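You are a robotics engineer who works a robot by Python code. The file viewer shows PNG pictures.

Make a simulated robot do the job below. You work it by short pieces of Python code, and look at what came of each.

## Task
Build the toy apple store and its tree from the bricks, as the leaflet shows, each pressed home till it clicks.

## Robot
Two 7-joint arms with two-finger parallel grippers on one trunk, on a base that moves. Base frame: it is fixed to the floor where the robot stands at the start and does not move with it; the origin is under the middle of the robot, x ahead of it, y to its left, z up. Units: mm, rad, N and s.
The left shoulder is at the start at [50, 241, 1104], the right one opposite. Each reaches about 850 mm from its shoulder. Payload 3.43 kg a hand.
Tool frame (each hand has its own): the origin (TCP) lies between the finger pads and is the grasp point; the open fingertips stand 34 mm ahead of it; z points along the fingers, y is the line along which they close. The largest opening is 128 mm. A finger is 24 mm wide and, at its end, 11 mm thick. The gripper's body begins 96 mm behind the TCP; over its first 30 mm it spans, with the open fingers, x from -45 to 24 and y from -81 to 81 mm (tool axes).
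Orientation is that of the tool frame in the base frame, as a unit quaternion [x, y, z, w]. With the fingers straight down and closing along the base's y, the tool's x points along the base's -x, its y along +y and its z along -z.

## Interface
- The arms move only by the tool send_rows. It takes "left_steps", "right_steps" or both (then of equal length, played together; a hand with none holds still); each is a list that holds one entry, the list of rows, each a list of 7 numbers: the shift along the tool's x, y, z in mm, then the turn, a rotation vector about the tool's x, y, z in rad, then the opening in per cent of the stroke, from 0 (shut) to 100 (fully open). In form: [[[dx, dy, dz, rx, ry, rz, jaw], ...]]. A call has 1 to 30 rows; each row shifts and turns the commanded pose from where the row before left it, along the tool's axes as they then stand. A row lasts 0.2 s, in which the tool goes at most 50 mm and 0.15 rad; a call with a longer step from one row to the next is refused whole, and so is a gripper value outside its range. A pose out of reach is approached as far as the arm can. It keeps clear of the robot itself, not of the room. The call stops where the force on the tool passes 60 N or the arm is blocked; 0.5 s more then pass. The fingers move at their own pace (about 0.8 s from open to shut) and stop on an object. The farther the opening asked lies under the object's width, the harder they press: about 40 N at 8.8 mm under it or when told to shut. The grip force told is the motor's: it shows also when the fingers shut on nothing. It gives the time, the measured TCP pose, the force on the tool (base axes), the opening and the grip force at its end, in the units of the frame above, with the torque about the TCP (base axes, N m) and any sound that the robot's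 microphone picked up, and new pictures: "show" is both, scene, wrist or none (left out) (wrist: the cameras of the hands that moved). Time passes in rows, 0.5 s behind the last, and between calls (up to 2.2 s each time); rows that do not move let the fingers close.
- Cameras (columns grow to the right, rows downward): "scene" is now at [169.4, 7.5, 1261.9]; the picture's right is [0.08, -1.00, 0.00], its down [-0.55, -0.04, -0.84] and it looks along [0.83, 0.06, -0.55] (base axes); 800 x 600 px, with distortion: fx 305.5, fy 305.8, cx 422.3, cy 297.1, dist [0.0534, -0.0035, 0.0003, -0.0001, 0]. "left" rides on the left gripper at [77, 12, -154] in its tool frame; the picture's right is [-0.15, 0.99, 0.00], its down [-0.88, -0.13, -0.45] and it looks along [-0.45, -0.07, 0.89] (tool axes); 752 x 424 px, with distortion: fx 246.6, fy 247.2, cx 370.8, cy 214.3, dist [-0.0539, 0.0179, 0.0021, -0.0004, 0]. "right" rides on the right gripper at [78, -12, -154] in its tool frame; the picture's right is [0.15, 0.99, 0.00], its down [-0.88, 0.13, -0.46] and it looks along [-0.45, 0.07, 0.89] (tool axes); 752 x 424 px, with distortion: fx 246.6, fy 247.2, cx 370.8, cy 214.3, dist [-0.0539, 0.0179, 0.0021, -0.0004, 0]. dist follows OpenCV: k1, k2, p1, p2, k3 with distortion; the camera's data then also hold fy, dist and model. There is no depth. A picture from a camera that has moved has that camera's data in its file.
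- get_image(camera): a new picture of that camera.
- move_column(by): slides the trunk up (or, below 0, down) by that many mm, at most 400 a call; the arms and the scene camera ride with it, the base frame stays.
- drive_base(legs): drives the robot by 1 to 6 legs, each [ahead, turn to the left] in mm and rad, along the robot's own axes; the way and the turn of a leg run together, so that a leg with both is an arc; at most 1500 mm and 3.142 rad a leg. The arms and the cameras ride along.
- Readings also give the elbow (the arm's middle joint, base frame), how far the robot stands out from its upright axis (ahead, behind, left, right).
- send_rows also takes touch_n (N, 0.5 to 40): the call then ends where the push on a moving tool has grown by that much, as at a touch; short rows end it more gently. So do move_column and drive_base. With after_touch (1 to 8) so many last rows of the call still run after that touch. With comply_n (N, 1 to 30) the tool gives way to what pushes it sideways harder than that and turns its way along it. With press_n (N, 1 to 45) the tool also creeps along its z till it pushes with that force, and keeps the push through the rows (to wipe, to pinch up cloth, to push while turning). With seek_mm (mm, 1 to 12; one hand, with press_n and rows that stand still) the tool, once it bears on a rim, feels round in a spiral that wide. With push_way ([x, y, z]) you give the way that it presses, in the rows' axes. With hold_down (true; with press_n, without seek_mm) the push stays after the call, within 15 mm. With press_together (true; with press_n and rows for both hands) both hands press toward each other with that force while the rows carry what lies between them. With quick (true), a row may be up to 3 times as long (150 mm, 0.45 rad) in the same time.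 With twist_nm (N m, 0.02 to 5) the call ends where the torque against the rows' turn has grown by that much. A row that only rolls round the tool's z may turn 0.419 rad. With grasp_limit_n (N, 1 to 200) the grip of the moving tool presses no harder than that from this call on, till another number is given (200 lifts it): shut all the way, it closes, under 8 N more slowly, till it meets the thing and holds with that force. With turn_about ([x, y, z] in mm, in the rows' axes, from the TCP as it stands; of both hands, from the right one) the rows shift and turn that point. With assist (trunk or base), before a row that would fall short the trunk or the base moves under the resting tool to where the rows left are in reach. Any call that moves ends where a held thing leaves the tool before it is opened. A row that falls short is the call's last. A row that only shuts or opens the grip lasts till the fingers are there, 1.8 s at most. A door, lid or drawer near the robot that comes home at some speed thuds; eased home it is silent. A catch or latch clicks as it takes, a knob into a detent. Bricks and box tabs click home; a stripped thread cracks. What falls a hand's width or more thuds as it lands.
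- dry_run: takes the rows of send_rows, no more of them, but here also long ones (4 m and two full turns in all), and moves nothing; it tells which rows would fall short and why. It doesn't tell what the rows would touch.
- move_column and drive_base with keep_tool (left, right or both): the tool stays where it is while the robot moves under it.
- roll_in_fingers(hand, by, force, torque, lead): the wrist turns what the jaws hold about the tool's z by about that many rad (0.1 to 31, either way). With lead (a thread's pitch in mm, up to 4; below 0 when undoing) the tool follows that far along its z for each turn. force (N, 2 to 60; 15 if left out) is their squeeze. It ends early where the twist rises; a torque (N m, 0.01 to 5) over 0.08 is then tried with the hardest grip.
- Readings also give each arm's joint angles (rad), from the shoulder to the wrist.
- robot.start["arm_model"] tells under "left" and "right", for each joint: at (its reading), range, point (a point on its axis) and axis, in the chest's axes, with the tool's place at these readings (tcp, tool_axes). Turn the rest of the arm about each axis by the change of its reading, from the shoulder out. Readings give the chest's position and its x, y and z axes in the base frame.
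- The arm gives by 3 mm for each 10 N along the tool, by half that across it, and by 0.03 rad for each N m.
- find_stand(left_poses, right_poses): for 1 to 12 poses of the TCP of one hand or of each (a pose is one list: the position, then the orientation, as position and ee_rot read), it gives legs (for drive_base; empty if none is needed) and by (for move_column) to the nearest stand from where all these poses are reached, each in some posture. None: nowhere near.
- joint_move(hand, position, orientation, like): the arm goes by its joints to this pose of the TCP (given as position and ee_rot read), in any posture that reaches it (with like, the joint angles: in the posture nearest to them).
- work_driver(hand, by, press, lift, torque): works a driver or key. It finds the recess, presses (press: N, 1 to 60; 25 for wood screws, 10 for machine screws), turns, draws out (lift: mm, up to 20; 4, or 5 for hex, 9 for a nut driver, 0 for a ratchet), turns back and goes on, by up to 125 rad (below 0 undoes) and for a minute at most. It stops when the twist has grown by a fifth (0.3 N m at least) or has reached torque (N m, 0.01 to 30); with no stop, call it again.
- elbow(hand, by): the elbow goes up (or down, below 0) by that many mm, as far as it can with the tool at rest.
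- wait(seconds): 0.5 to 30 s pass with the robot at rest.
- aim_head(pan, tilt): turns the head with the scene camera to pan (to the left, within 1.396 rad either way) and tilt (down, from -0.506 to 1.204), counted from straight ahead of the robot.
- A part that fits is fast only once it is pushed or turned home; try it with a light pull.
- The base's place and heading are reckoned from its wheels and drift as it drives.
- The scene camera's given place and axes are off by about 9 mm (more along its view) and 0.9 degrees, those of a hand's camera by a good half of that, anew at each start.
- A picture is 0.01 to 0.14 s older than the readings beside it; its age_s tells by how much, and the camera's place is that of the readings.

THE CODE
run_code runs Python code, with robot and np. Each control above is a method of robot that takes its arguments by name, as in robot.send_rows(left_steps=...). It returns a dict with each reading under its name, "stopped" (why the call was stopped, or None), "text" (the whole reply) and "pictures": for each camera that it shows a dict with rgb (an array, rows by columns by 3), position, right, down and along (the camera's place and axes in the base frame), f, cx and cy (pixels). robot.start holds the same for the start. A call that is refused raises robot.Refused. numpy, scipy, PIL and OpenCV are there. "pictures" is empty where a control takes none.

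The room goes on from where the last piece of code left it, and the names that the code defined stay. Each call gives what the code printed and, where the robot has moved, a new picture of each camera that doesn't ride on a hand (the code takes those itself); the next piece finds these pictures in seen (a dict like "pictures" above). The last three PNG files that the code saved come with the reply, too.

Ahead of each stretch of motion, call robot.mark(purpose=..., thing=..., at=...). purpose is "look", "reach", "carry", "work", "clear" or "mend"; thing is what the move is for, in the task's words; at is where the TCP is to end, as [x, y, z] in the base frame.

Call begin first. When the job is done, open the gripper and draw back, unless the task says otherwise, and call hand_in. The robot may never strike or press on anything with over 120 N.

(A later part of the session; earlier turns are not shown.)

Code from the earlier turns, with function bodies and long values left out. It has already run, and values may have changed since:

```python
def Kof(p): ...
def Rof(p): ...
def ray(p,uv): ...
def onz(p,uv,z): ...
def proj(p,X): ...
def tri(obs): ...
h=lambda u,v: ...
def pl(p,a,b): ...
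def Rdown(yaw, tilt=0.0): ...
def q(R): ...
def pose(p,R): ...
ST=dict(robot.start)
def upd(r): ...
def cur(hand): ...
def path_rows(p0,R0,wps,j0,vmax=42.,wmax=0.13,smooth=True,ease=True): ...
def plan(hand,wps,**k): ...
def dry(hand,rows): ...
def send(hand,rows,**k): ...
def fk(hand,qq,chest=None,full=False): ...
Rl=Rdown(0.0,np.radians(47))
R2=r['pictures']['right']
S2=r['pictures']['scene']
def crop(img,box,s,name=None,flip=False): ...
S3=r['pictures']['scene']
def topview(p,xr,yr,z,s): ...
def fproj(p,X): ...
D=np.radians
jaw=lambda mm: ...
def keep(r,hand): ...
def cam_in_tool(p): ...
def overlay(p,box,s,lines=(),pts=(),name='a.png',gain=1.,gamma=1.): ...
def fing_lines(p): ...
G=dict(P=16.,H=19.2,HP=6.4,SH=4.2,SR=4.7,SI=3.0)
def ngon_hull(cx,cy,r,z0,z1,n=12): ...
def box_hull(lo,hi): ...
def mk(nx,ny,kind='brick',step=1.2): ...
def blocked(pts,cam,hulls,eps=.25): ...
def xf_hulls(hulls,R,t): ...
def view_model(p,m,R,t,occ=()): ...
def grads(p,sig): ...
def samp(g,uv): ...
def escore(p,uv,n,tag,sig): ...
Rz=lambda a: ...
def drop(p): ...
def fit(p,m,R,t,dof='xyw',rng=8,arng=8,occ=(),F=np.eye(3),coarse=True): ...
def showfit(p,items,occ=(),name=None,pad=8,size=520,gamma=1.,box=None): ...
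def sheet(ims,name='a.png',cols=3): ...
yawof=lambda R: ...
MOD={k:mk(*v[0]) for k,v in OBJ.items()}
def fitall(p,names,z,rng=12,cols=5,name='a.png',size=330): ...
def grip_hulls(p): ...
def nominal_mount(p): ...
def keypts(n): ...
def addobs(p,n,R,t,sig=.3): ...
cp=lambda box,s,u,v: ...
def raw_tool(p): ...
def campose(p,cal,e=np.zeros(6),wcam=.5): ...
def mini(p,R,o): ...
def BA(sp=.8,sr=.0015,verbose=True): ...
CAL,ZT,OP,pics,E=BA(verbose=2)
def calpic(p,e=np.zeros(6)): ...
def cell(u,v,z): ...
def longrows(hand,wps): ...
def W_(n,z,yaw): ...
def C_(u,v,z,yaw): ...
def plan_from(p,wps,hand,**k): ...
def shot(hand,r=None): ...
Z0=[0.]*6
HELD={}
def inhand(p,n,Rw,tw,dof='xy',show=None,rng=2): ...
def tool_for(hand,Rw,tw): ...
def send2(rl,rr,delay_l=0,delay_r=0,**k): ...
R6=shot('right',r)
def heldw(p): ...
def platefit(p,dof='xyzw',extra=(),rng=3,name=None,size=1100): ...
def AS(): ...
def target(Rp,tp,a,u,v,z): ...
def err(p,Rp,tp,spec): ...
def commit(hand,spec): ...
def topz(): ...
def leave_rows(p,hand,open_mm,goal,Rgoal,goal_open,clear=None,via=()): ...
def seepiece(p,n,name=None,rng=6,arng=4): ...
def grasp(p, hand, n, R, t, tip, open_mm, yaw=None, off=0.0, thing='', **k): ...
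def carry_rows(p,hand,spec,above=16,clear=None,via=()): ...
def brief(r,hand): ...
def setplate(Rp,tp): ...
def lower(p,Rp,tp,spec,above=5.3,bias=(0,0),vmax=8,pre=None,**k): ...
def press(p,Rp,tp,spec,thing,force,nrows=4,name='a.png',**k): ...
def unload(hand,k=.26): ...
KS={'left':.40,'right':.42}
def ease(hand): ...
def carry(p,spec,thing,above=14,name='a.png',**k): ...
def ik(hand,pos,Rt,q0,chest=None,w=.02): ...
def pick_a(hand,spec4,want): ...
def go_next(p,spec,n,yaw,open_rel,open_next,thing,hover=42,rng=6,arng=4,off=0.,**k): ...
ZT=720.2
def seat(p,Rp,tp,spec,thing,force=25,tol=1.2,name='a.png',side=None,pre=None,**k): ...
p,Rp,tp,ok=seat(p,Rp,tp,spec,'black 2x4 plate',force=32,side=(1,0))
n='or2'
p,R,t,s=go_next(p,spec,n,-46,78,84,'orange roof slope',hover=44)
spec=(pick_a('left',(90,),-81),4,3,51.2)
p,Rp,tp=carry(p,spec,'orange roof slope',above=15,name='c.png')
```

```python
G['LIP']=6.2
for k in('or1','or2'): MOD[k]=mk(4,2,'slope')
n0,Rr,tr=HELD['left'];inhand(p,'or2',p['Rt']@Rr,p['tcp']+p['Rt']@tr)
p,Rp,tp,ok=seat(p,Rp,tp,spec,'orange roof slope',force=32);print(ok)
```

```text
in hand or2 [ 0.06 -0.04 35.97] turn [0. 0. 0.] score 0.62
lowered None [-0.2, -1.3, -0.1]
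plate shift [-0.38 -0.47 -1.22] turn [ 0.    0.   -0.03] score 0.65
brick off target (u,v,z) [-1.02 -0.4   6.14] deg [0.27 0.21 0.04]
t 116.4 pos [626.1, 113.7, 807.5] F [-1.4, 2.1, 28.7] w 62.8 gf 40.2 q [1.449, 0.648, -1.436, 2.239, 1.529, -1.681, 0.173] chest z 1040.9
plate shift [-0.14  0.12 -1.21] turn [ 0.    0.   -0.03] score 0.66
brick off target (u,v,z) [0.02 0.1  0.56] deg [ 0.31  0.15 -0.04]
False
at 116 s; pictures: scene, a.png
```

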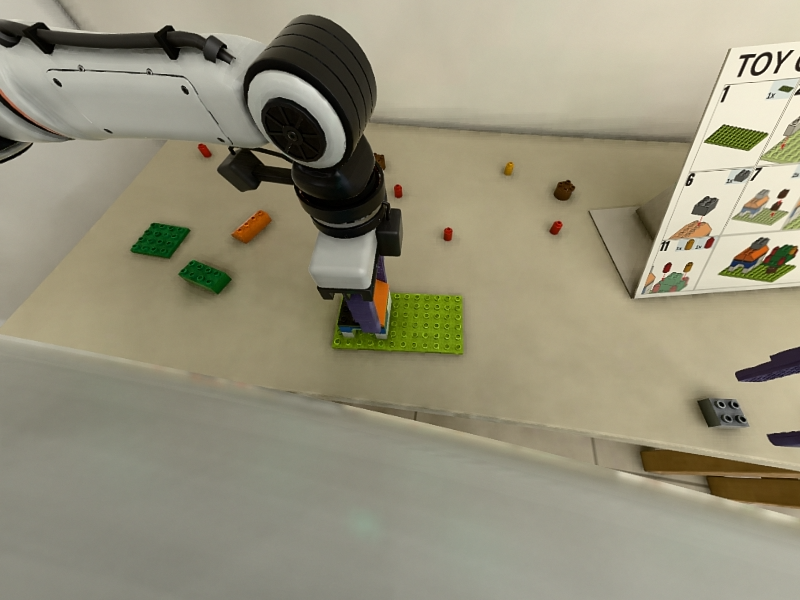

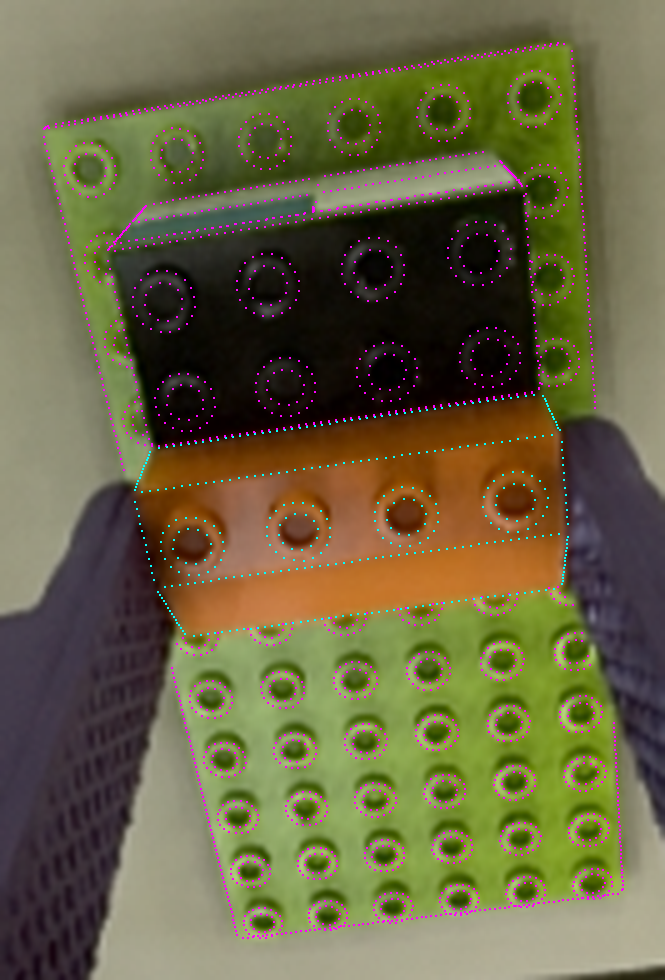

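```python
p,Rp,tp,ok=press(p,Rp,tp,spec,'orange roof slope',41,nrows=4);print(ok)
```

```text
t 117.4 pos [626.0, 114.5, 806.3] F [-3.9, 3.4, 42.1] w 62.8 gf 40.1 q [1.445, 0.646, -1.436, 2.238, 1.524, -1.681, 0.173] chest z 1040.7
   > heard: click
plate shift [ 0.17  0.74 -0.94] turn [ 0.    0.   -0.03] score 0.66
brick off target (u,v,z) [ 0.1   0.09 -0.24] deg [0.5  0.1  0.02]
True
at 117 s; pictures: scene, a.png
```

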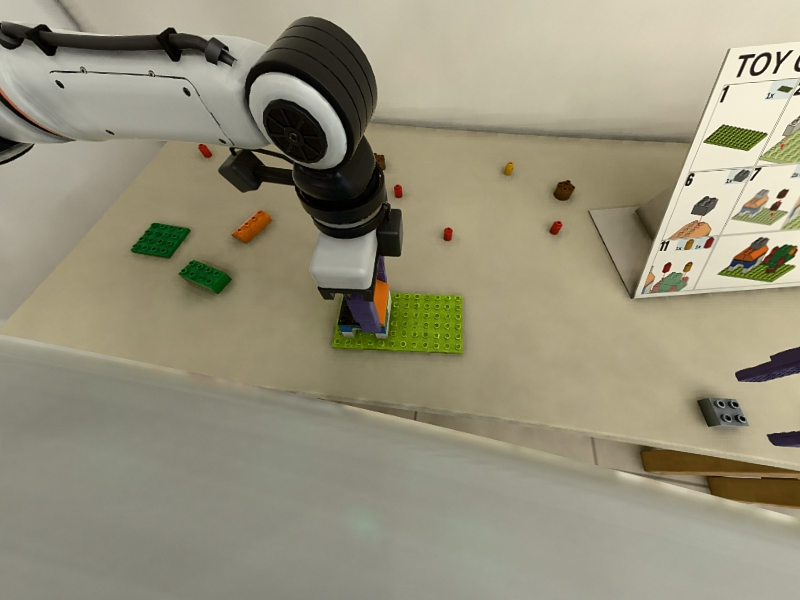

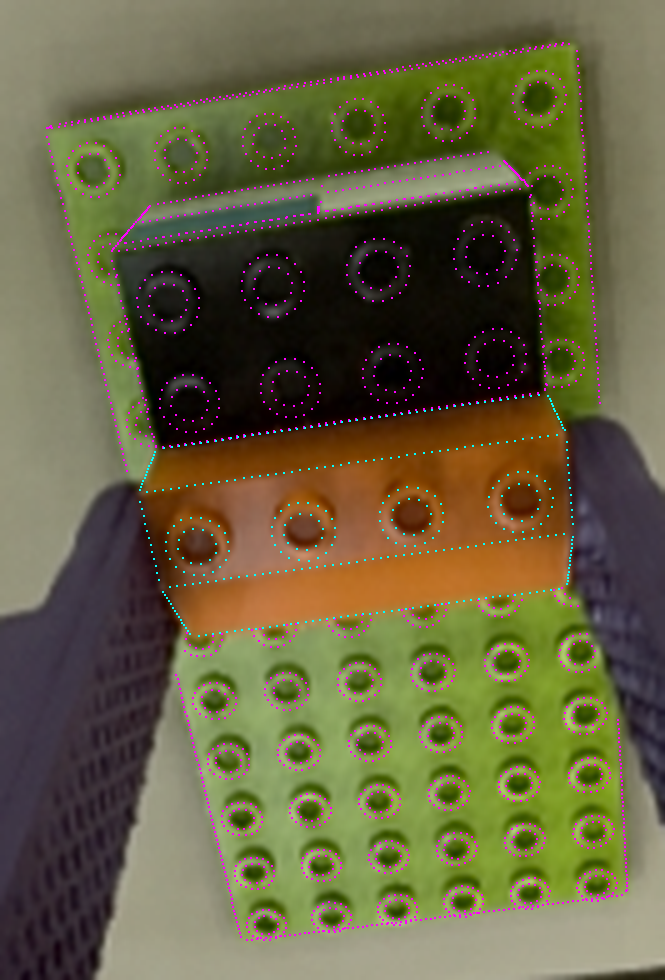

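```python
robot.mark(purpose='clear',thing='orange roof slope',at=(p['tcp']+[0,0,45]).tolist())
F0=ST['left_ft_force'][2];unload('left',.3);F1=ST['left_ft_force'][2];KS['left']=float(np.clip(.3*F0/(F0-F1)*.96,.28,.5));print(KS)
LASTH=HELD['left'];n='or1'
p,R,t,s=go_next(p,spec,n,-109,78,84,'orange roof slope',hover=44)
pv=p
assert s>.55
p=grasp(p,'left',n,R,t,2.5,76,thing='orange roof slope');inhand(p,n,R,t,show='b.png')
assert 60<ST['left_grip_width']<64
spec=(pick_a('left',(-90,),-81),2,3,51.2)
p,Rp,tp=carry(p,spec,'orange roof slope',above=30,name='c.png')
```

```text
unload 42.1 -> [1.9, -1.0, 9.4]
{'left': 0.37078899082568806, 'right': 0.42}
12 rows every row is in reach
t 121.3 pos [751.6, 387.2, 798.1] F [-0.4, 0.3, -0.8] w 83.5 gf 0.2 q [1.346, 1.189, -1.318, 1.724, 1.499, -1.632, -1.372] chest z 1043.3
see or1 [756.   388.39] shift [-0.22  0.2 ] yaw 162.5 score 0.63
t 123.4 pos [756.4, 391.0, 756.4] F [-0.3, -0.4, -0.5] w 62.7 gf 39.5 q [1.269, 1.169, -1.342, 1.686, 1.452, -1.538, -1.363] chest z 1043.3
in hand or1 [-1.4  -0.04 36.48] turn [0. 0. 0.] score 0.64
place yaw -81.0 a -90
10 rows every row is in reach
t 125.8 pos [622.8, 144.8, 835.5] F [-0.4, 0.1, 0.6] w 62.7 gf 39.6 q [1.484, 0.757, -1.358, 2.292, 1.623, -1.735, 0.115] chest z 1040.0
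plate shift [ 0.11 -1.38 -0.47] turn [ 0.    0.   -0.15] score 0.63
brick off target (u,v,z) [ 1.21  0.9  27.98] deg [ 0.21  0.34 -0.33]
at 126 s; pictures: scene, a.png, b.png, c.png
```

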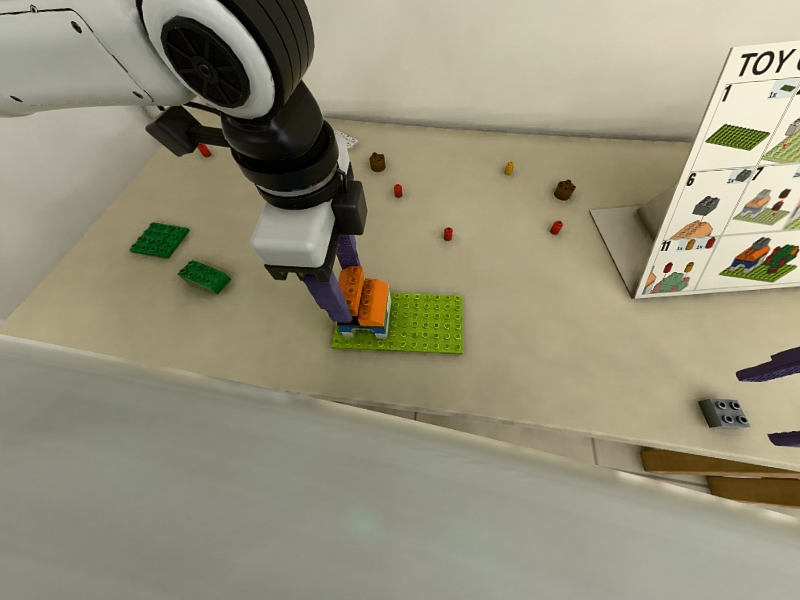

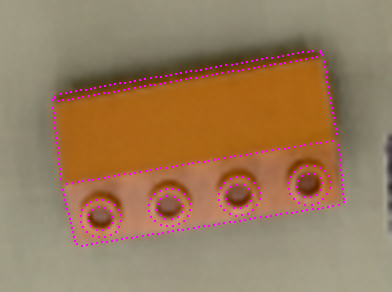

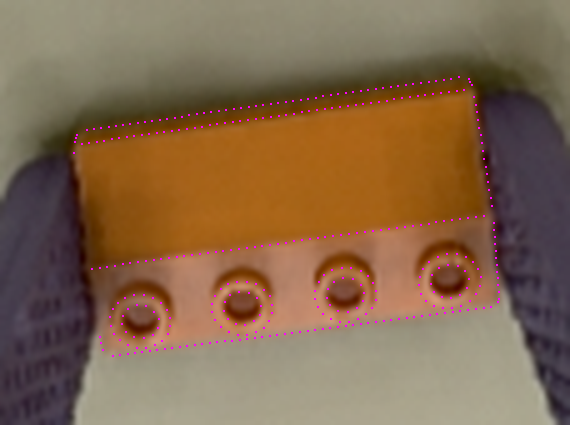

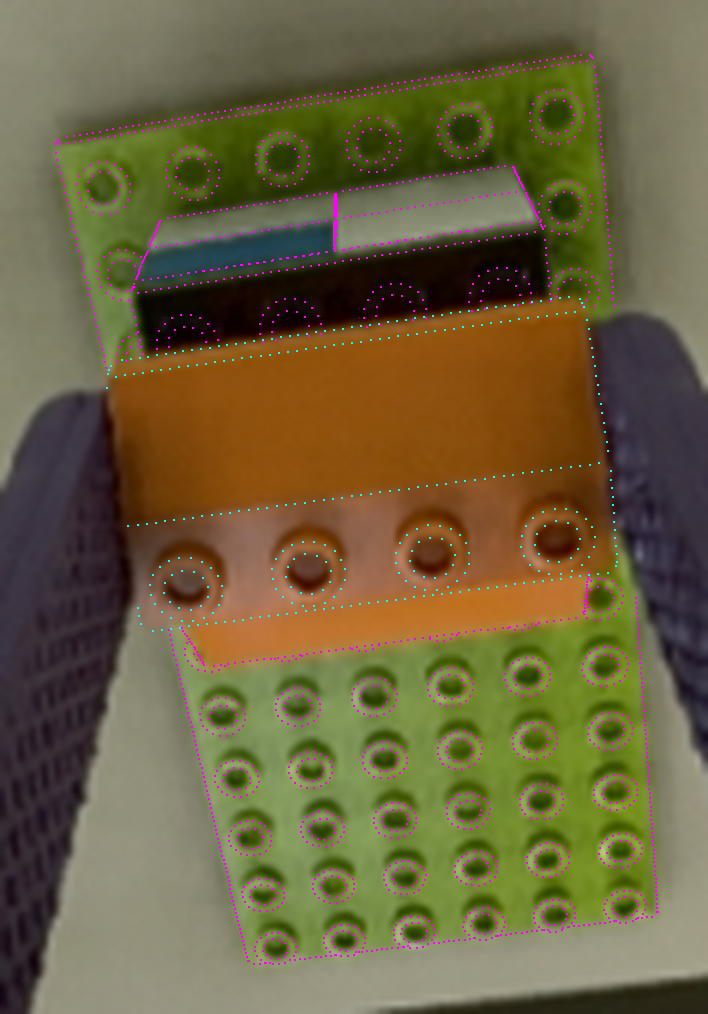

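```python
p,Rp,tp,ok=seat(p,Rp,tp,spec,'orange roof slope',force=41,side=(1,0),pre=(-1.3,0),nrows=5);print(ok)
```

```text
lowered None [0.2, 0.5, -0.2]
plate shift [ 0.77 -0.42 -0.34] turn [ 0.    0.   -0.04] score 0.63
brick off target (u,v,z) [-0.02 -0.07  6.14] deg [ 0.13  0.37 -0.36]
t 128.1 pos [621.2, 147.7, 806.8] F [-3.2, 5.0, 39.6] w 62.7 gf 39.7 q [1.417, 0.775, -1.4, 2.3, 1.529, -1.693, 0.098] chest z 1040.6
   > heard: click
plate shift [-0.44 -0.33 -1.48] turn [ 0.   0.  -0.3] score 0.64
brick off target (u,v,z) [-0.03  0.14  0.62] deg [ 0.31  0.13 -0.01]
True
at 128 s; pictures: scene, a.png
```

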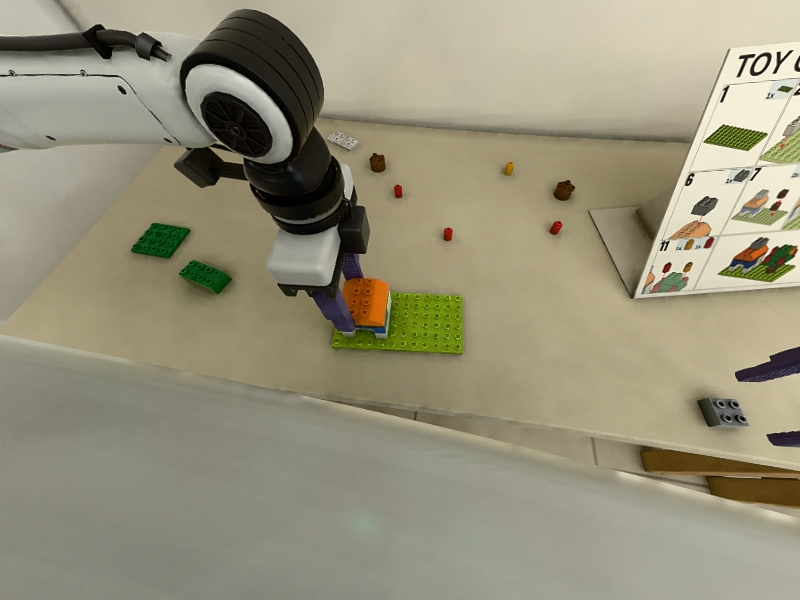

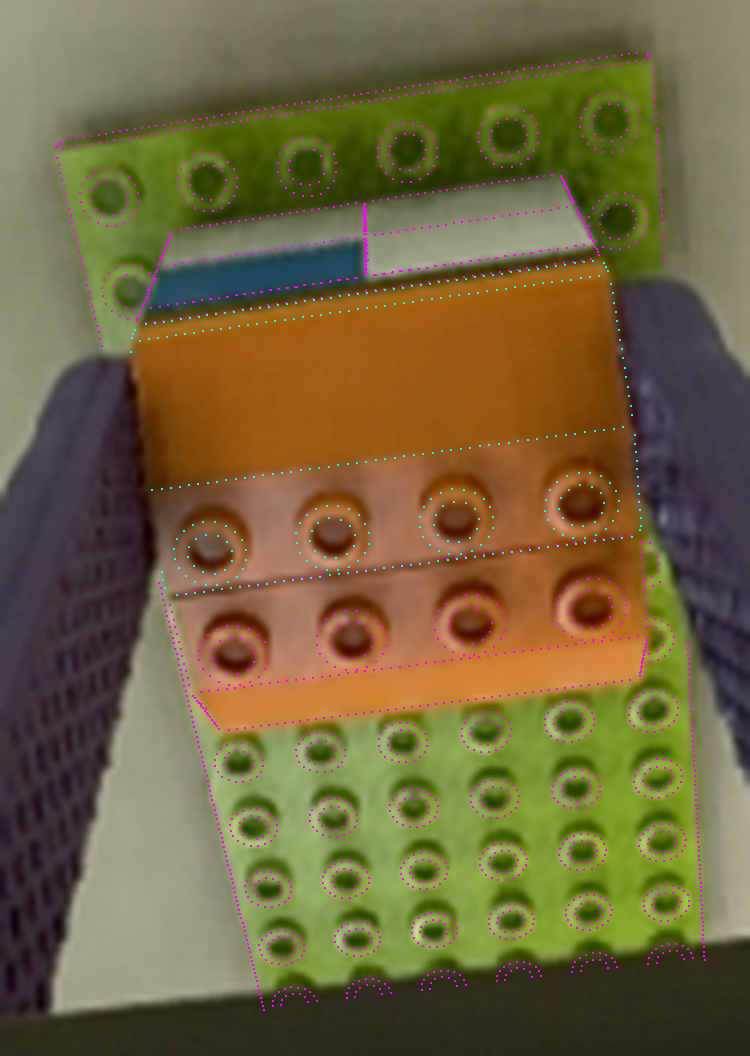

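```python
pl_=p;crop(p['rgb'],(0,0,752,424),2,'a.png')
pr_=shot('right');crop(pr_['rgb'],(0,0,752,424),2,'b.png')
print(onz(R6,(400/1.5,30/1.5),ZT),onz(R6,(800/1.5,150/1.5),ZT))
```

```text
[502.86  50.89 720.2 ] [492.81 264.28 720.2 ]
at 128 s; pictures: a.png, b.png
```

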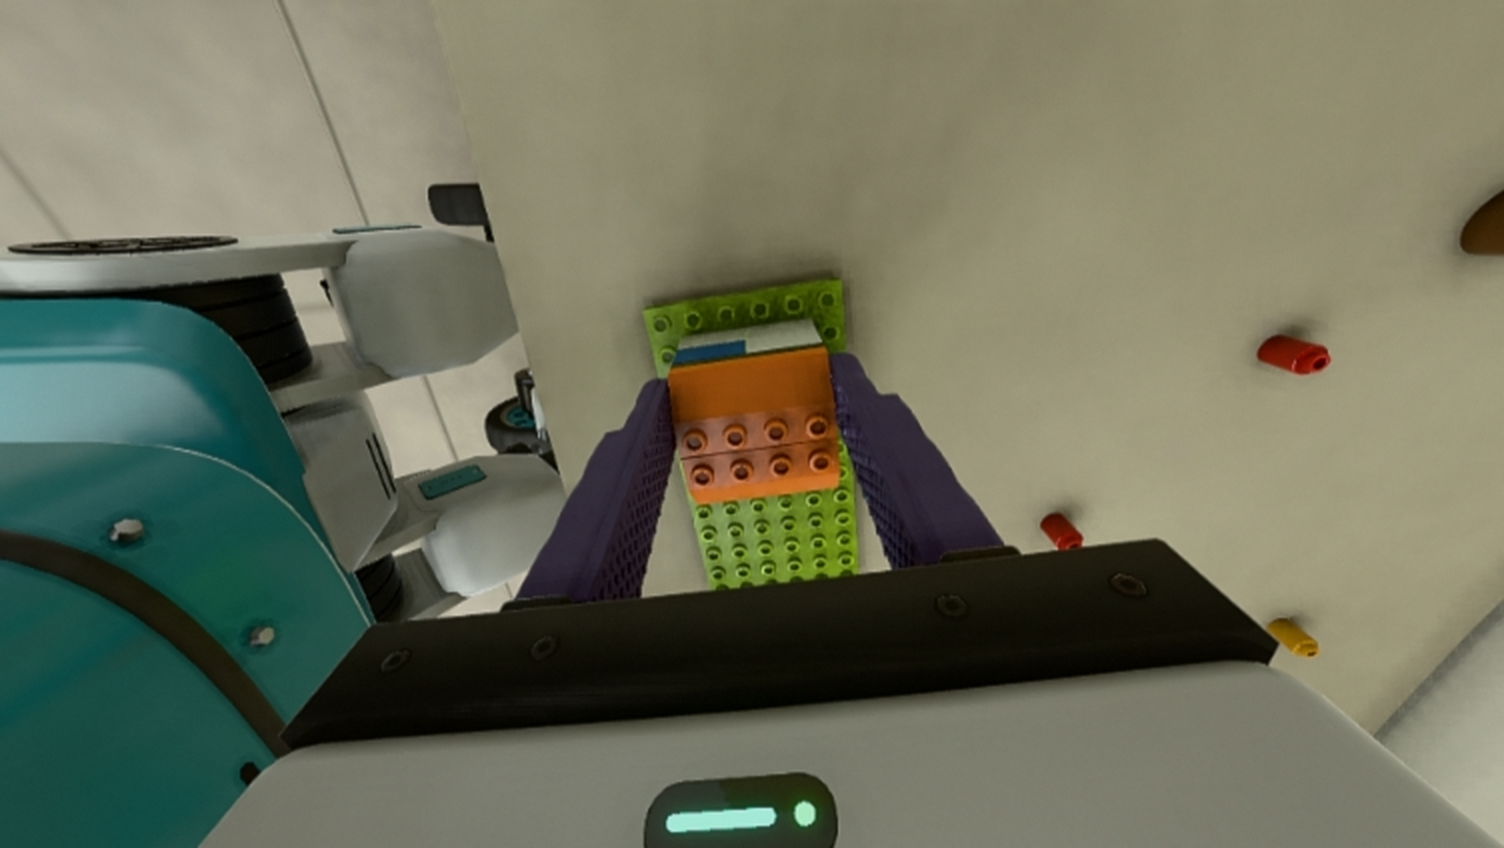

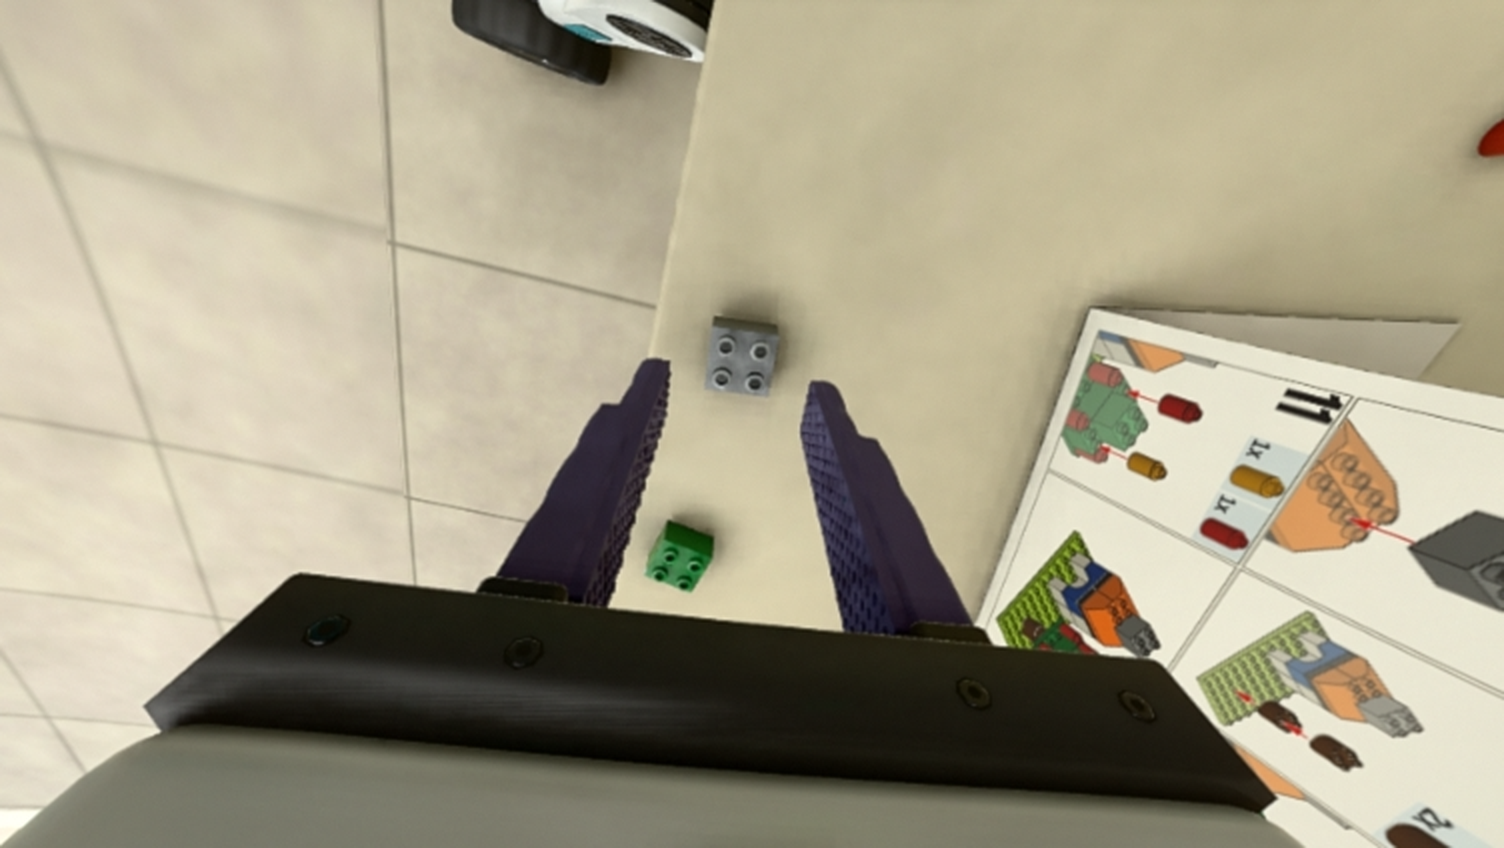

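```python
def ony(p,uv,y):
    o,d=ray(p,uv);return o+d*(y-o[1])/d[1]
for nm,uv,ys in[('hip front',(312,345),(85,100)),('hip outer',(282,272),(150,165)),('pelvis',(398,490),(-60,0)),('pelvis2',(365,392),(60,70)),('belly',(250,350),(60,100,120)),('belly2',(303,470),(-60,0,60)),('hip disc',(122,245),(175,190)),('thigh',(345,265),(160,175))]:
    print(nm,[ony(pl_,h(*uv),y).round() for y in ys])
print(onz(pl_,h(495,245),ZT),onz(pl_,h(565,490),ZT),onz(pr_,h(660,300),ZT))
Lp=[pose([*OP['brna'][:2],759],Rdown(D(-8))),pose([*OP['red1'][:2],759],Rdown(D(0))),pose(cell(9,3,45),Rdown(D(9))),pose(cell(9,3,140),Rdown(D(9))),pose([*OP['g44'][:2],756],Rdown(0))]
Rp_=[pose([*OP['brnb'][:2],759],Rdown(D(-60))),pose([*OP['yel'][:2],759],Rdown(D(-80))),pose(cell(9,3,140),Rdown(D(-81))),pose([*OP['g22'][:2],759],Rdown(D(-97)))]
print(robot.find_stand(left_poses=Lp,right_poses=Rp_)['text'])
print(robot.find_stand(left_poses=[Lp[0]]+Lp[2:],right_poses=[Rp_[0]]+Rp_[2:])['text'])
```

```text
hip front [array([192.,  85., 503.]), array([237., 100., 552.])]
hip outer [array([160., 150., 470.]), array([250., 165., 566.])]
pelvis [array([258., -60., 542.]), array([334.,   0., 630.])]
pelvis2 [array([280.,  60., 564.]), array([301.,  70., 588.])]
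belly [array([ 57.,  60., 439.]), array([192., 100., 565.]), array([259., 120., 627.])]
belly2 [array([123., -60., 503.]), array([227.,   0., 599.]), array([330.,  60., 695.])]
hip disc [array([  6., 175., 463.]), array([184., 190., 608.])]
thigh [array([250., 160., 499.]), array([333., 175., 603.])]
[501.51 199.85 720.2 ] [513.19  62.5  720.2 ] [ 546.1  -334.86  720.2 ]
legs: None
by: None
legs: [[75.0, 0.0]]
by: 0.0
at 128 s; pictures: scene
```

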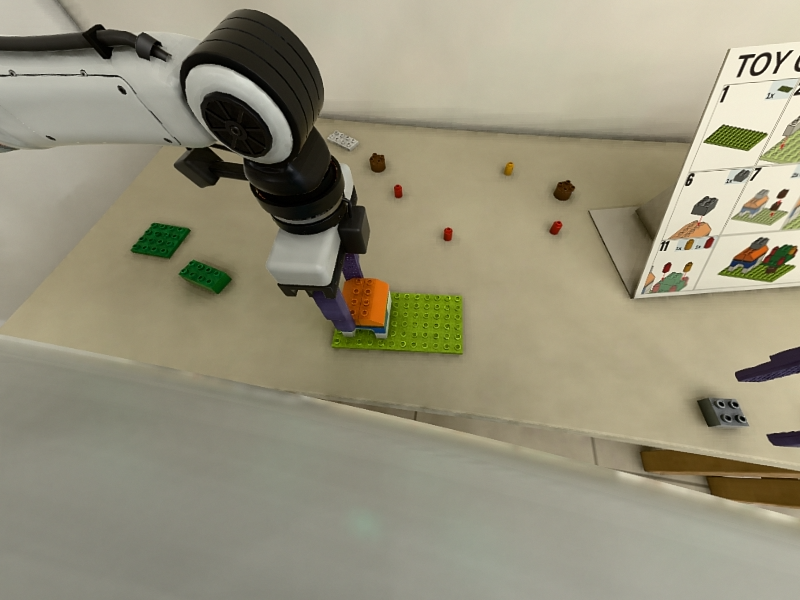

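```python
R,t,s,im=seepiece(pr_,'grey','a.png')
e=ease('left');commit('left',spec)
goalL=np.array([OP['brna'][0]-85,OP['brna'][1]+0,ZT+34+62])
rl=e+leave_rows(pl_,'left',78,goalL,Rdown(D(-98)),54)
rl=rl[:2]+[rl[1]]+rl[2:]
Rg=Rdown(D(yawof(R)-90));tg=np.array([t[0],t[1],ZT+34+7.5])
rr=plan_from(pr_,[(tg+[0,0,28],Rg,jaw(50)),(tg,Rg,jaw(45))],'right',vmax=22)+[Z0+[0.]]
dr=max(0,len(rl)-len(rr)+1)
d=send2(rl,rr,delay_r=dr,dry=True);print(len(rl),len(rr),d)
assert 'every' in d and s>.55
robot.mark(purpose='reach',thing='grey 2x2 chimney brick',at=tg.tolist())
r=send2(rl,rr,delay_r=dr,show='wrist');brief(r,'left');brief(r,'right')
p=shot('right',r);inhand(p,'grey',R,t,show='b.png')
spec=(pick_a('right',(0,90,180,-90),-81),3,4,70.4)
rows,tg=carry_rows(p,'right',spec,above=15);print(dry('right',rows))
```

```text
see grey [ 591.38 -345.86] shift [0.73 0.92] yaw 11.2 score 0.62
12 5 every row is in reach
t 132.2 pos [879.6, 216.1, 814.7] F [-0.8, 0.1, -0.6] w 53.5 gf 0.1 q [1.471, 0.527, -1.361, 1.187, 1.433, -1.686, -1.058] chest z 1043.4
t 132.2 pos [592.1, -344.2, 761.6] F [-0.6, 0.5, -0.3] w 30.1 gf 40.0 q [1.29, 1.55, -1.477, 2.37, -1.703, 1.449, -0.942] chest z 1043.4
in hand grey [-0.57 -0.28 41.25] turn [0. 0. 0.] score 0.62
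place yaw -81.3 a 90
every row is in reach
at 132 s; pictures: scene, a.png, b.png
```

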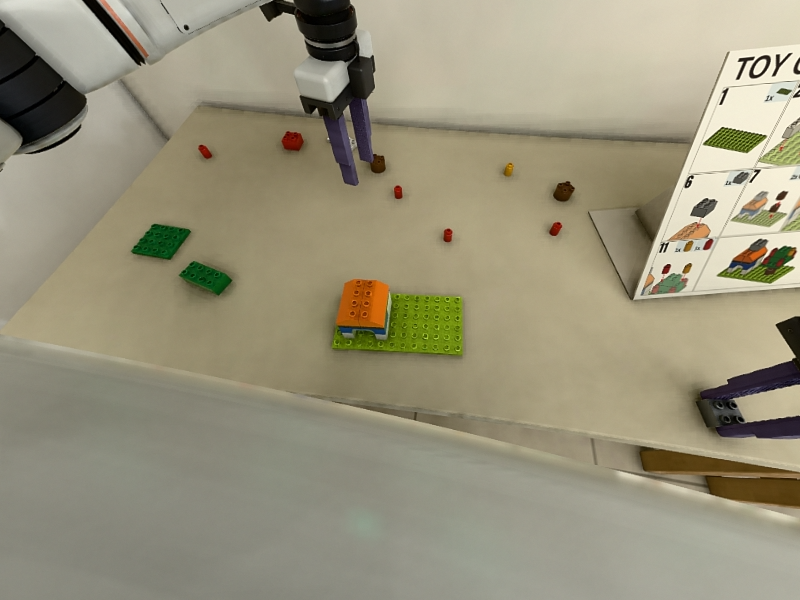

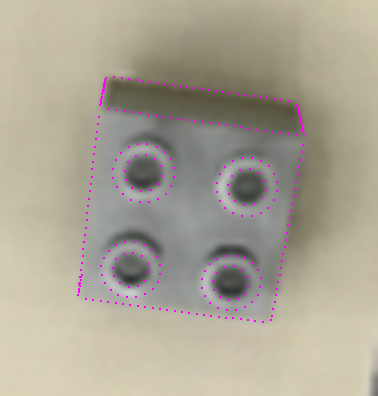

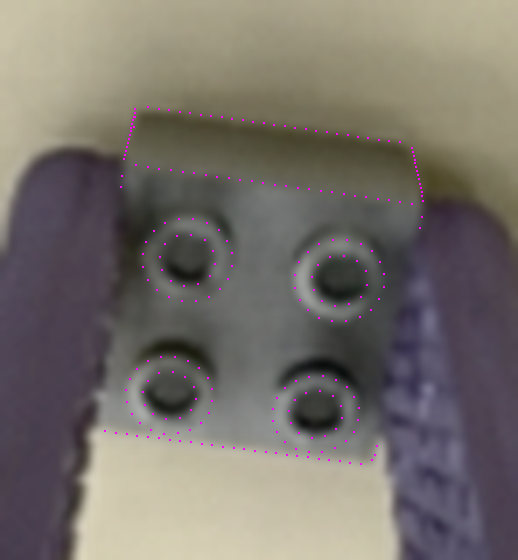

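```python
el=np.array(ST['left_elbow']);wr=np.array(ST['left_position'])+[0,0,235]
seg=np.linspace(el,wr,30);print(el,[np.linalg.norm(seg-x,axis=1).min().round() for x in (tg+[0,0,235],tg+[-12,90,165])])
p,Rp,tp=carry(p,spec,'grey 2x2 chimney brick',above=15,name='c.png')
```

```text
[ 628.2  378.6 1019.5] [np.float64(205.0), np.float64(132.0)]
14 rows every row is in reach
t 135.4 pos [638.0, 132.9, 847.6] F [-0.1, -0.3, 0.2] w 30.1 gf 39.7 q [1.621, -0.182, -1.47, 1.506, -1.532, 1.665, -0.033] chest z 1038.2
plate shift [-0.64  0.32 -0.2 ] turn [0.   0.   0.11] score 0.64
brick off target (u,v,z) [ 0.43 -1.43 16.04] deg [ 0.28 -0.16 -0.19]
at 135 s; pictures: scene, c.png
```

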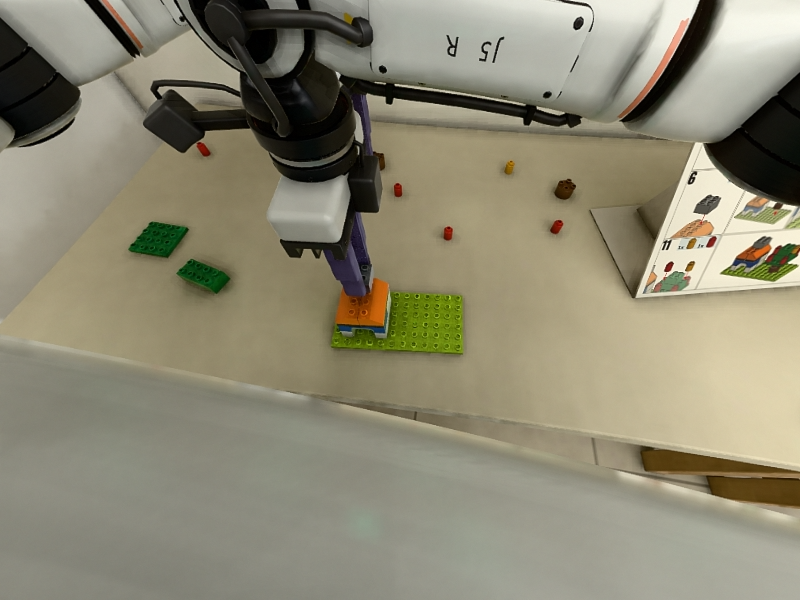

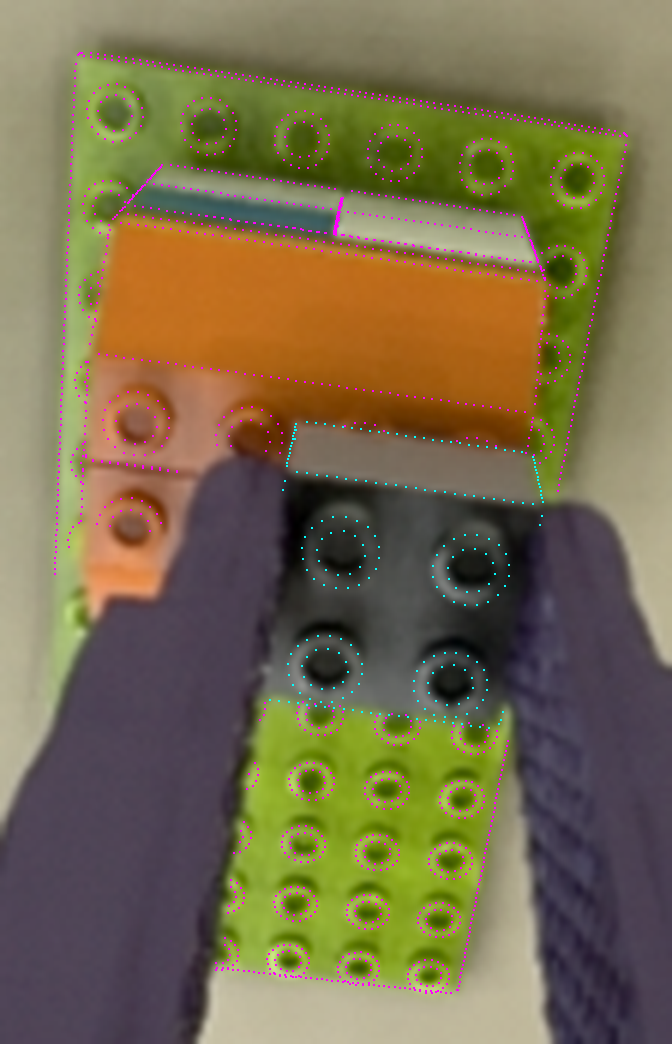

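```python
p,Rp,tp,ok=seat(p,Rp,tp,spec,'grey 2x2 chimney brick',force=26);print(ok)
```

```text
lowered None [0.0, 0.1, -0.8]
plate shift [-0.54  0.39  0.22] turn [0.   0.   0.02] score 0.64
brick off target (u,v,z) [0.83 0.72 7.08] deg [ 0.24 -0.18 -0.13]
t 137.2 pos [639.0, 133.5, 832.2] F [0.5, -2.9, 23.4] w 30.1 gf 39.7 q [1.593, -0.178, -1.497, 1.504, -1.557, 1.637, -0.04] chest z 1038.9
   > heard: click
plate shift [ 0.09  0.9  -0.82] turn [ 0.    0.   -0.04] score 0.64
brick off target (u,v,z) [0.04 0.09 0.85] deg [ 0.25  0.13 -0.08]
True
at 137 s; pictures: scene, a.png
```

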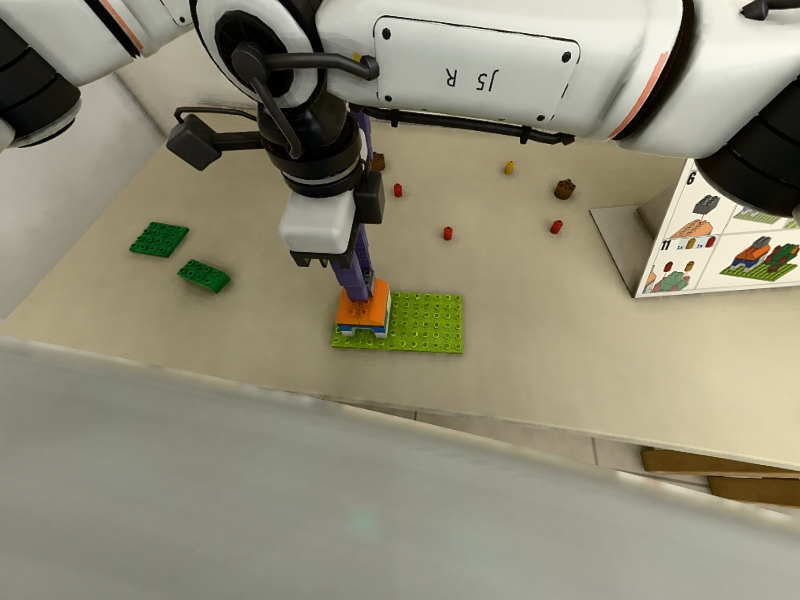

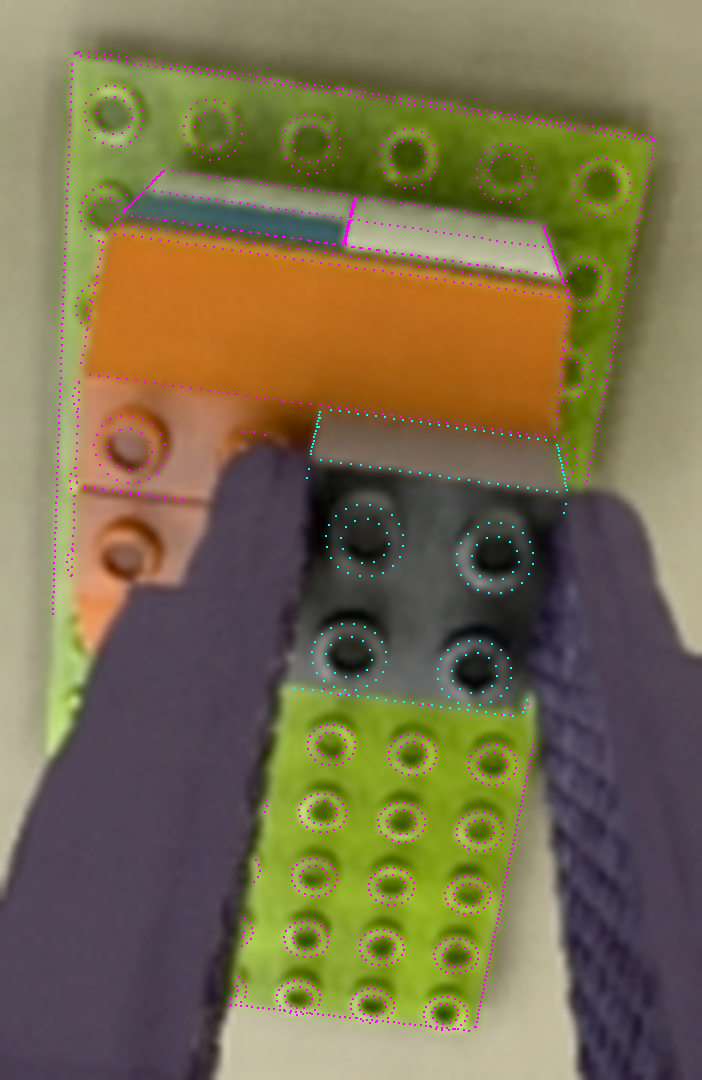

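```python
pg=p
S2['cam']='scene';calpic(S2);Sn=robot.get_image(camera='scene')['pictures']['scene'];Sn['cam']='scene';calpic(Sn)
print('top-left',tri([(S3,h(1362,228)),(S2,(586.8,304))]))
R2c=dict(R2);R2c.update(tcp=np.array([810.6,-470.5,952.1]),Rt=Rl,w=128.,cam='right');calpic(R2c)
print('top-left',tri([(S3,h(1362,228)),(S2,(586.8,304)),(R2c,(751-390/2.5,423-317/2.5))]))
print('bottom-left',onz(pr_,h(1089,307),ZT),'foot',onz(pr_,h(1462,323),ZT))
def TP(xy,z,yaw,tilt=0):
    Rg=Rdown(D(yaw),D(tilt));return pose(np.array([xy[0],xy[1],ZT+z])-34*Rg[:,2],Rg)
Lp=[TP(OP['brna'],7,-98),TP(cell(9,3,0),13,-81),TP(OP['brnb'],7,-60,20),TP(cell(9,3,0),30,-81,20),TP(cell(9,3,0),120,-81,20),TP(cell(9,3,0),120,-81),TP(cell(7.5,1,0),60,-171),TP(cell(10.5,1,0),120,-171),TP(cell(10.5,5,0),120,-171,12),TP(OP['red1'],5,-40,8),TP(OP['red4'],5,-50,12),TP(cell(7,2.5,0),130,-81,8)]
Rp_=[TP(OP['yel'],5,-162,-8),TP(cell(11,3.5,0),130,-81,-8),TP(OP['g22'],5,-97),TP(cell(9,3,0),130,-81)]
print(robot.find_stand(left_poses=Lp,right_poses=Rp_)['text'])
print(robot.find_stand(left_poses=Lp)['text'])
print(robot.find_stand(left_poses=Lp[:6]+[TP(cell(7.5,1,0),120,9)])['text'])
```

```text
top-left (array([ 866.61, -211.05,  996.63]), [0.6, 0.6])
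top-left (array([ 886.4 , -221.57,  985.28]), [1.2, 1.6, 0.6])
bottom-left [ 748.49 -266.09  720.2 ] foot [ 933.49 -208.8   720.2 ]
legs: None
by: None
legs: [[0.0, -1.326], [-309.2, 0.0], [0.0, -0.244]]
by: -200.0
legs: [[0.0, -1.571], [75.0, 0.0], [0.0, 1.047]]
by: -200.0
at 137 s; pictures: scene
```

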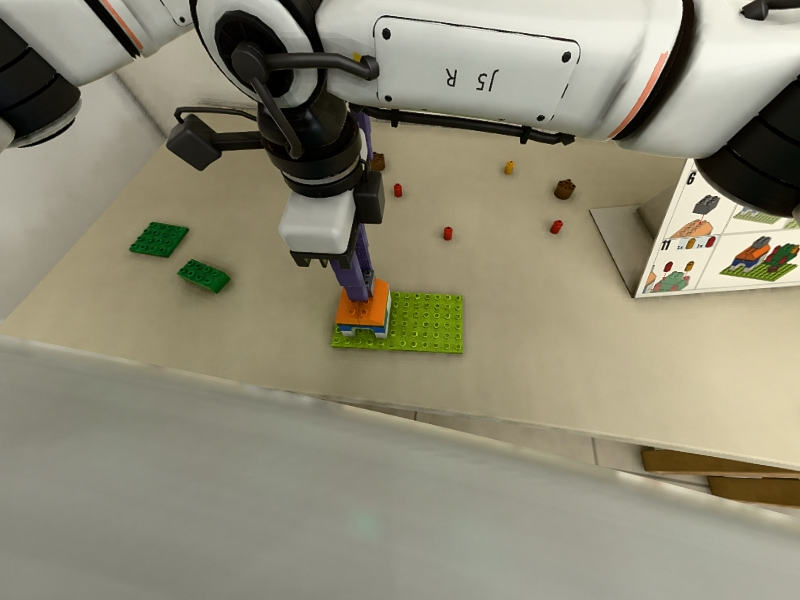

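```python
def TT(xy,z,yaw,tilt=0,dx=0):
    Rg=Rdown(D(yaw),D(tilt));return (np.array([xy[0]-dx,xy[1],ZT+z])-34*Rg[:,2],Rg)
def tour(hand,lst,dx,other=None):
    rows=longrows(hand,[TT(*x,dx=dx) if len(x)==4 else TT(*x,0,dx=dx) for x in lst])
    if other is None: return robot.dry_run(**{hand+'_steps':[rows]})['text']
    oh='right' if hand=='left' else 'left'
    ro=longrows(oh,[TT(*other)]);rows=[Z0+[50.]]+rows;ro=ro+[Z0+[50.]]*(len(rows)-1)
    return robot.dry_run(**{hand+'_steps':[rows],oh+'_steps':[ro]})['text']
C=lambda u,v: cell(u,v,0)
park=((560,-480),120,-97,0)
for dx in(0,45,85):
    tb=dict([(0,(10,33)),(45,(0,27)),(85,(0,20))])[dx]
    print(dx,'trunk',tour('left',[(OP['brna'],50,-8,tb[0]),(OP['brna'],7,-8,tb[0]),(OP['brna'],120,-8,tb[0]),(C(9,3),120,-81,tb[0]),(C(9,3),5,-81,tb[0]),(C(9,3),120,-81,tb[0]),(OP['brnb'],50,-60,tb[1]),(OP['brnb'],7,-60,tb[1]),(OP['brnb'],70,-60,tb[1]),(C(9,3),100,-81,tb[1]),(C(9,3),25,-81,tb[1]),(C(9,3),120,-81,tb[1])],dx,park))
    print(dx,'apples',tour('left',[(OP['red2'],50,-120),(C(7.5,1),130,-171),(C(7.5,1),55,-171),(C(10.5,1),130,-171),(C(10.5,1),55,-171),(C(10.5,5),130,-171,12),(C(10.5,5),55,-171,12),(C(7,2.5),130,-81,12),(C(7,2.5),75,-81,12),(C(7.5,1),130,9),(C(7.5,1),55,9)],dx,park))
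```

```text
0 trunk left hand would fall short: row 9, 10 (row 9: the arm would meet the robot's body; short by 39.0 mm and 0.0 rad; no clear posture reaches the last pose from here; it does with the base -100.0 mm ahead and 0.0 to the left; it does with the tool turned by [-0.419, 0.244, -0.192] rad about the base axes; with assist the robot looks for a place from which the rows are in reach)
0 apples every row is in reach
45 trunk every row is in reach
45 apples every row is in reach
85 trunk left hand would fall short: row 12, 13 (row 12: joint 4 at its end (1 is at the shoulder); short by 66.0 mm and 0.0 rad; another posture of the arm reaches the last pose; with assist the robot looks for a place from which the rows are in reach)
85 apples left hand would fall short: row 10, 11, 12 (row 10: joint 4 at its end (1 is at the shoulder); short by 37.0 mm and 0.0 rad; no clear posture reaches the last pose from here; it does with the base -200.0 mm ahead and 0.0 to the left and the trunk moved by -150.0; with assist the robot looks for a place from which the rows are in reach)
at 137 s; pictures: scene
```

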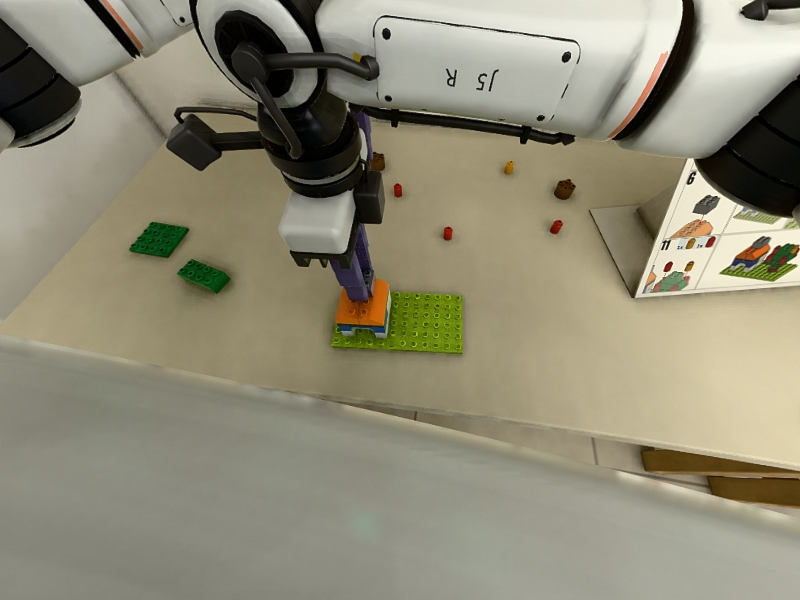

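```python
print('L',tour('left',[(OP['brna'],45,-38,10),(OP['brna'],8,-38,10),(OP['brna'],100,-38,10),(C(9,3),120,-21,10),(C(9,3),5,-21,10),(C(9,3),120,-21,10),(OP['g44'],100,-89),(OP['g44'],1,-89),(OP['g44'],120,-89),(C(9,3),120,-81),(C(9,3),35,-81),(C(9,3),120,-81),(OP['red1'],100,20,15),(OP['red1'],45,20,15),(OP['red1'],6,20,15),(OP['red1'],120,20,15),(C(7,2.5),130,-81,15),(C(7,2.5),70,-81,15)],0,park))
parkL=((700,500),120,-89,0)
print('R',tour('right',[(C(3,4),130,-81),(OP['brnb'],50,-60,22),(OP['brnb'],7,-60,22),(OP['brnb'],70,-60,22),(C(9,3),110,-81,22),(C(9,3),25,-81,22),(C(9,3),110,-81,22),(OP['g22'],100,-97),(OP['g22'],5,-97),(OP['g22'],100,-97),(C(9,3),120,-81),(OP['yel'],90,-164,-20),(OP['yel'],45,-164,-20),(OP['yel'],6,-164,-20),(OP['yel'],100,-164,-20),(C(11,3.5),130,-81,-20),(C(11,3.5),70,-81,-20)],0,parkL))
LC=np.array([886,-222,985.]);LB=np.array([748.5,-266,720.]);edge=np.vstack([np.linspace(LB,LC+(LC-LB)*.06,30),np.linspace(LC,LC+np.array([.28,-.96,0])*200,20)])
def leafdist(hand,pos,Rt):
    out=[]
    for q1 in (1.2,1.5,1.8):
        qq,e1,e2=ik(hand,pos,Rt,[q1,.4,-1.5,.7,-1.6 if hand=='right' else 1.6,1.5 if hand=='right' else -1.5,-1.]);_,_,pts,_=fk(hand,qq,full=True)
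        arm=np.vstack([np.linspace(pts[3],pts[5],20),np.linspace(pts[5],pos,15)])
        out.append((round(e1,1),np.linalg.norm(arm[:,None]-edge[None],axis=2).min().round(),pts[3].round().tolist()))
    return out
print(leafdist('right',*TT(OP['brnb'],7,-60,22)));print(leafdist('right',*TT(OP['yel'],6,-164,-20)))
```

```text
L every row is in reach
R every row is in reach
[(np.float64(0.0), np.float64(111.0), [660.0, -233.0, 1016.0]), (np.float64(0.0), np.float64(111.0), [661.0, -233.0, 1020.0]), (np.float64(0.0), np.float64(111.0), [661.0, -232.0, 1023.0])]
[(np.float64(0.0), np.float64(106.0), [659.0, -231.0, 998.0]), (np.float64(0.0), np.float64(106.0), [659.0, -232.0, 1002.0]), (np.float64(0.0), np.float64(106.0), [660.0, -232.0, 1006.0])]
at 137 s; pictures: scene
```

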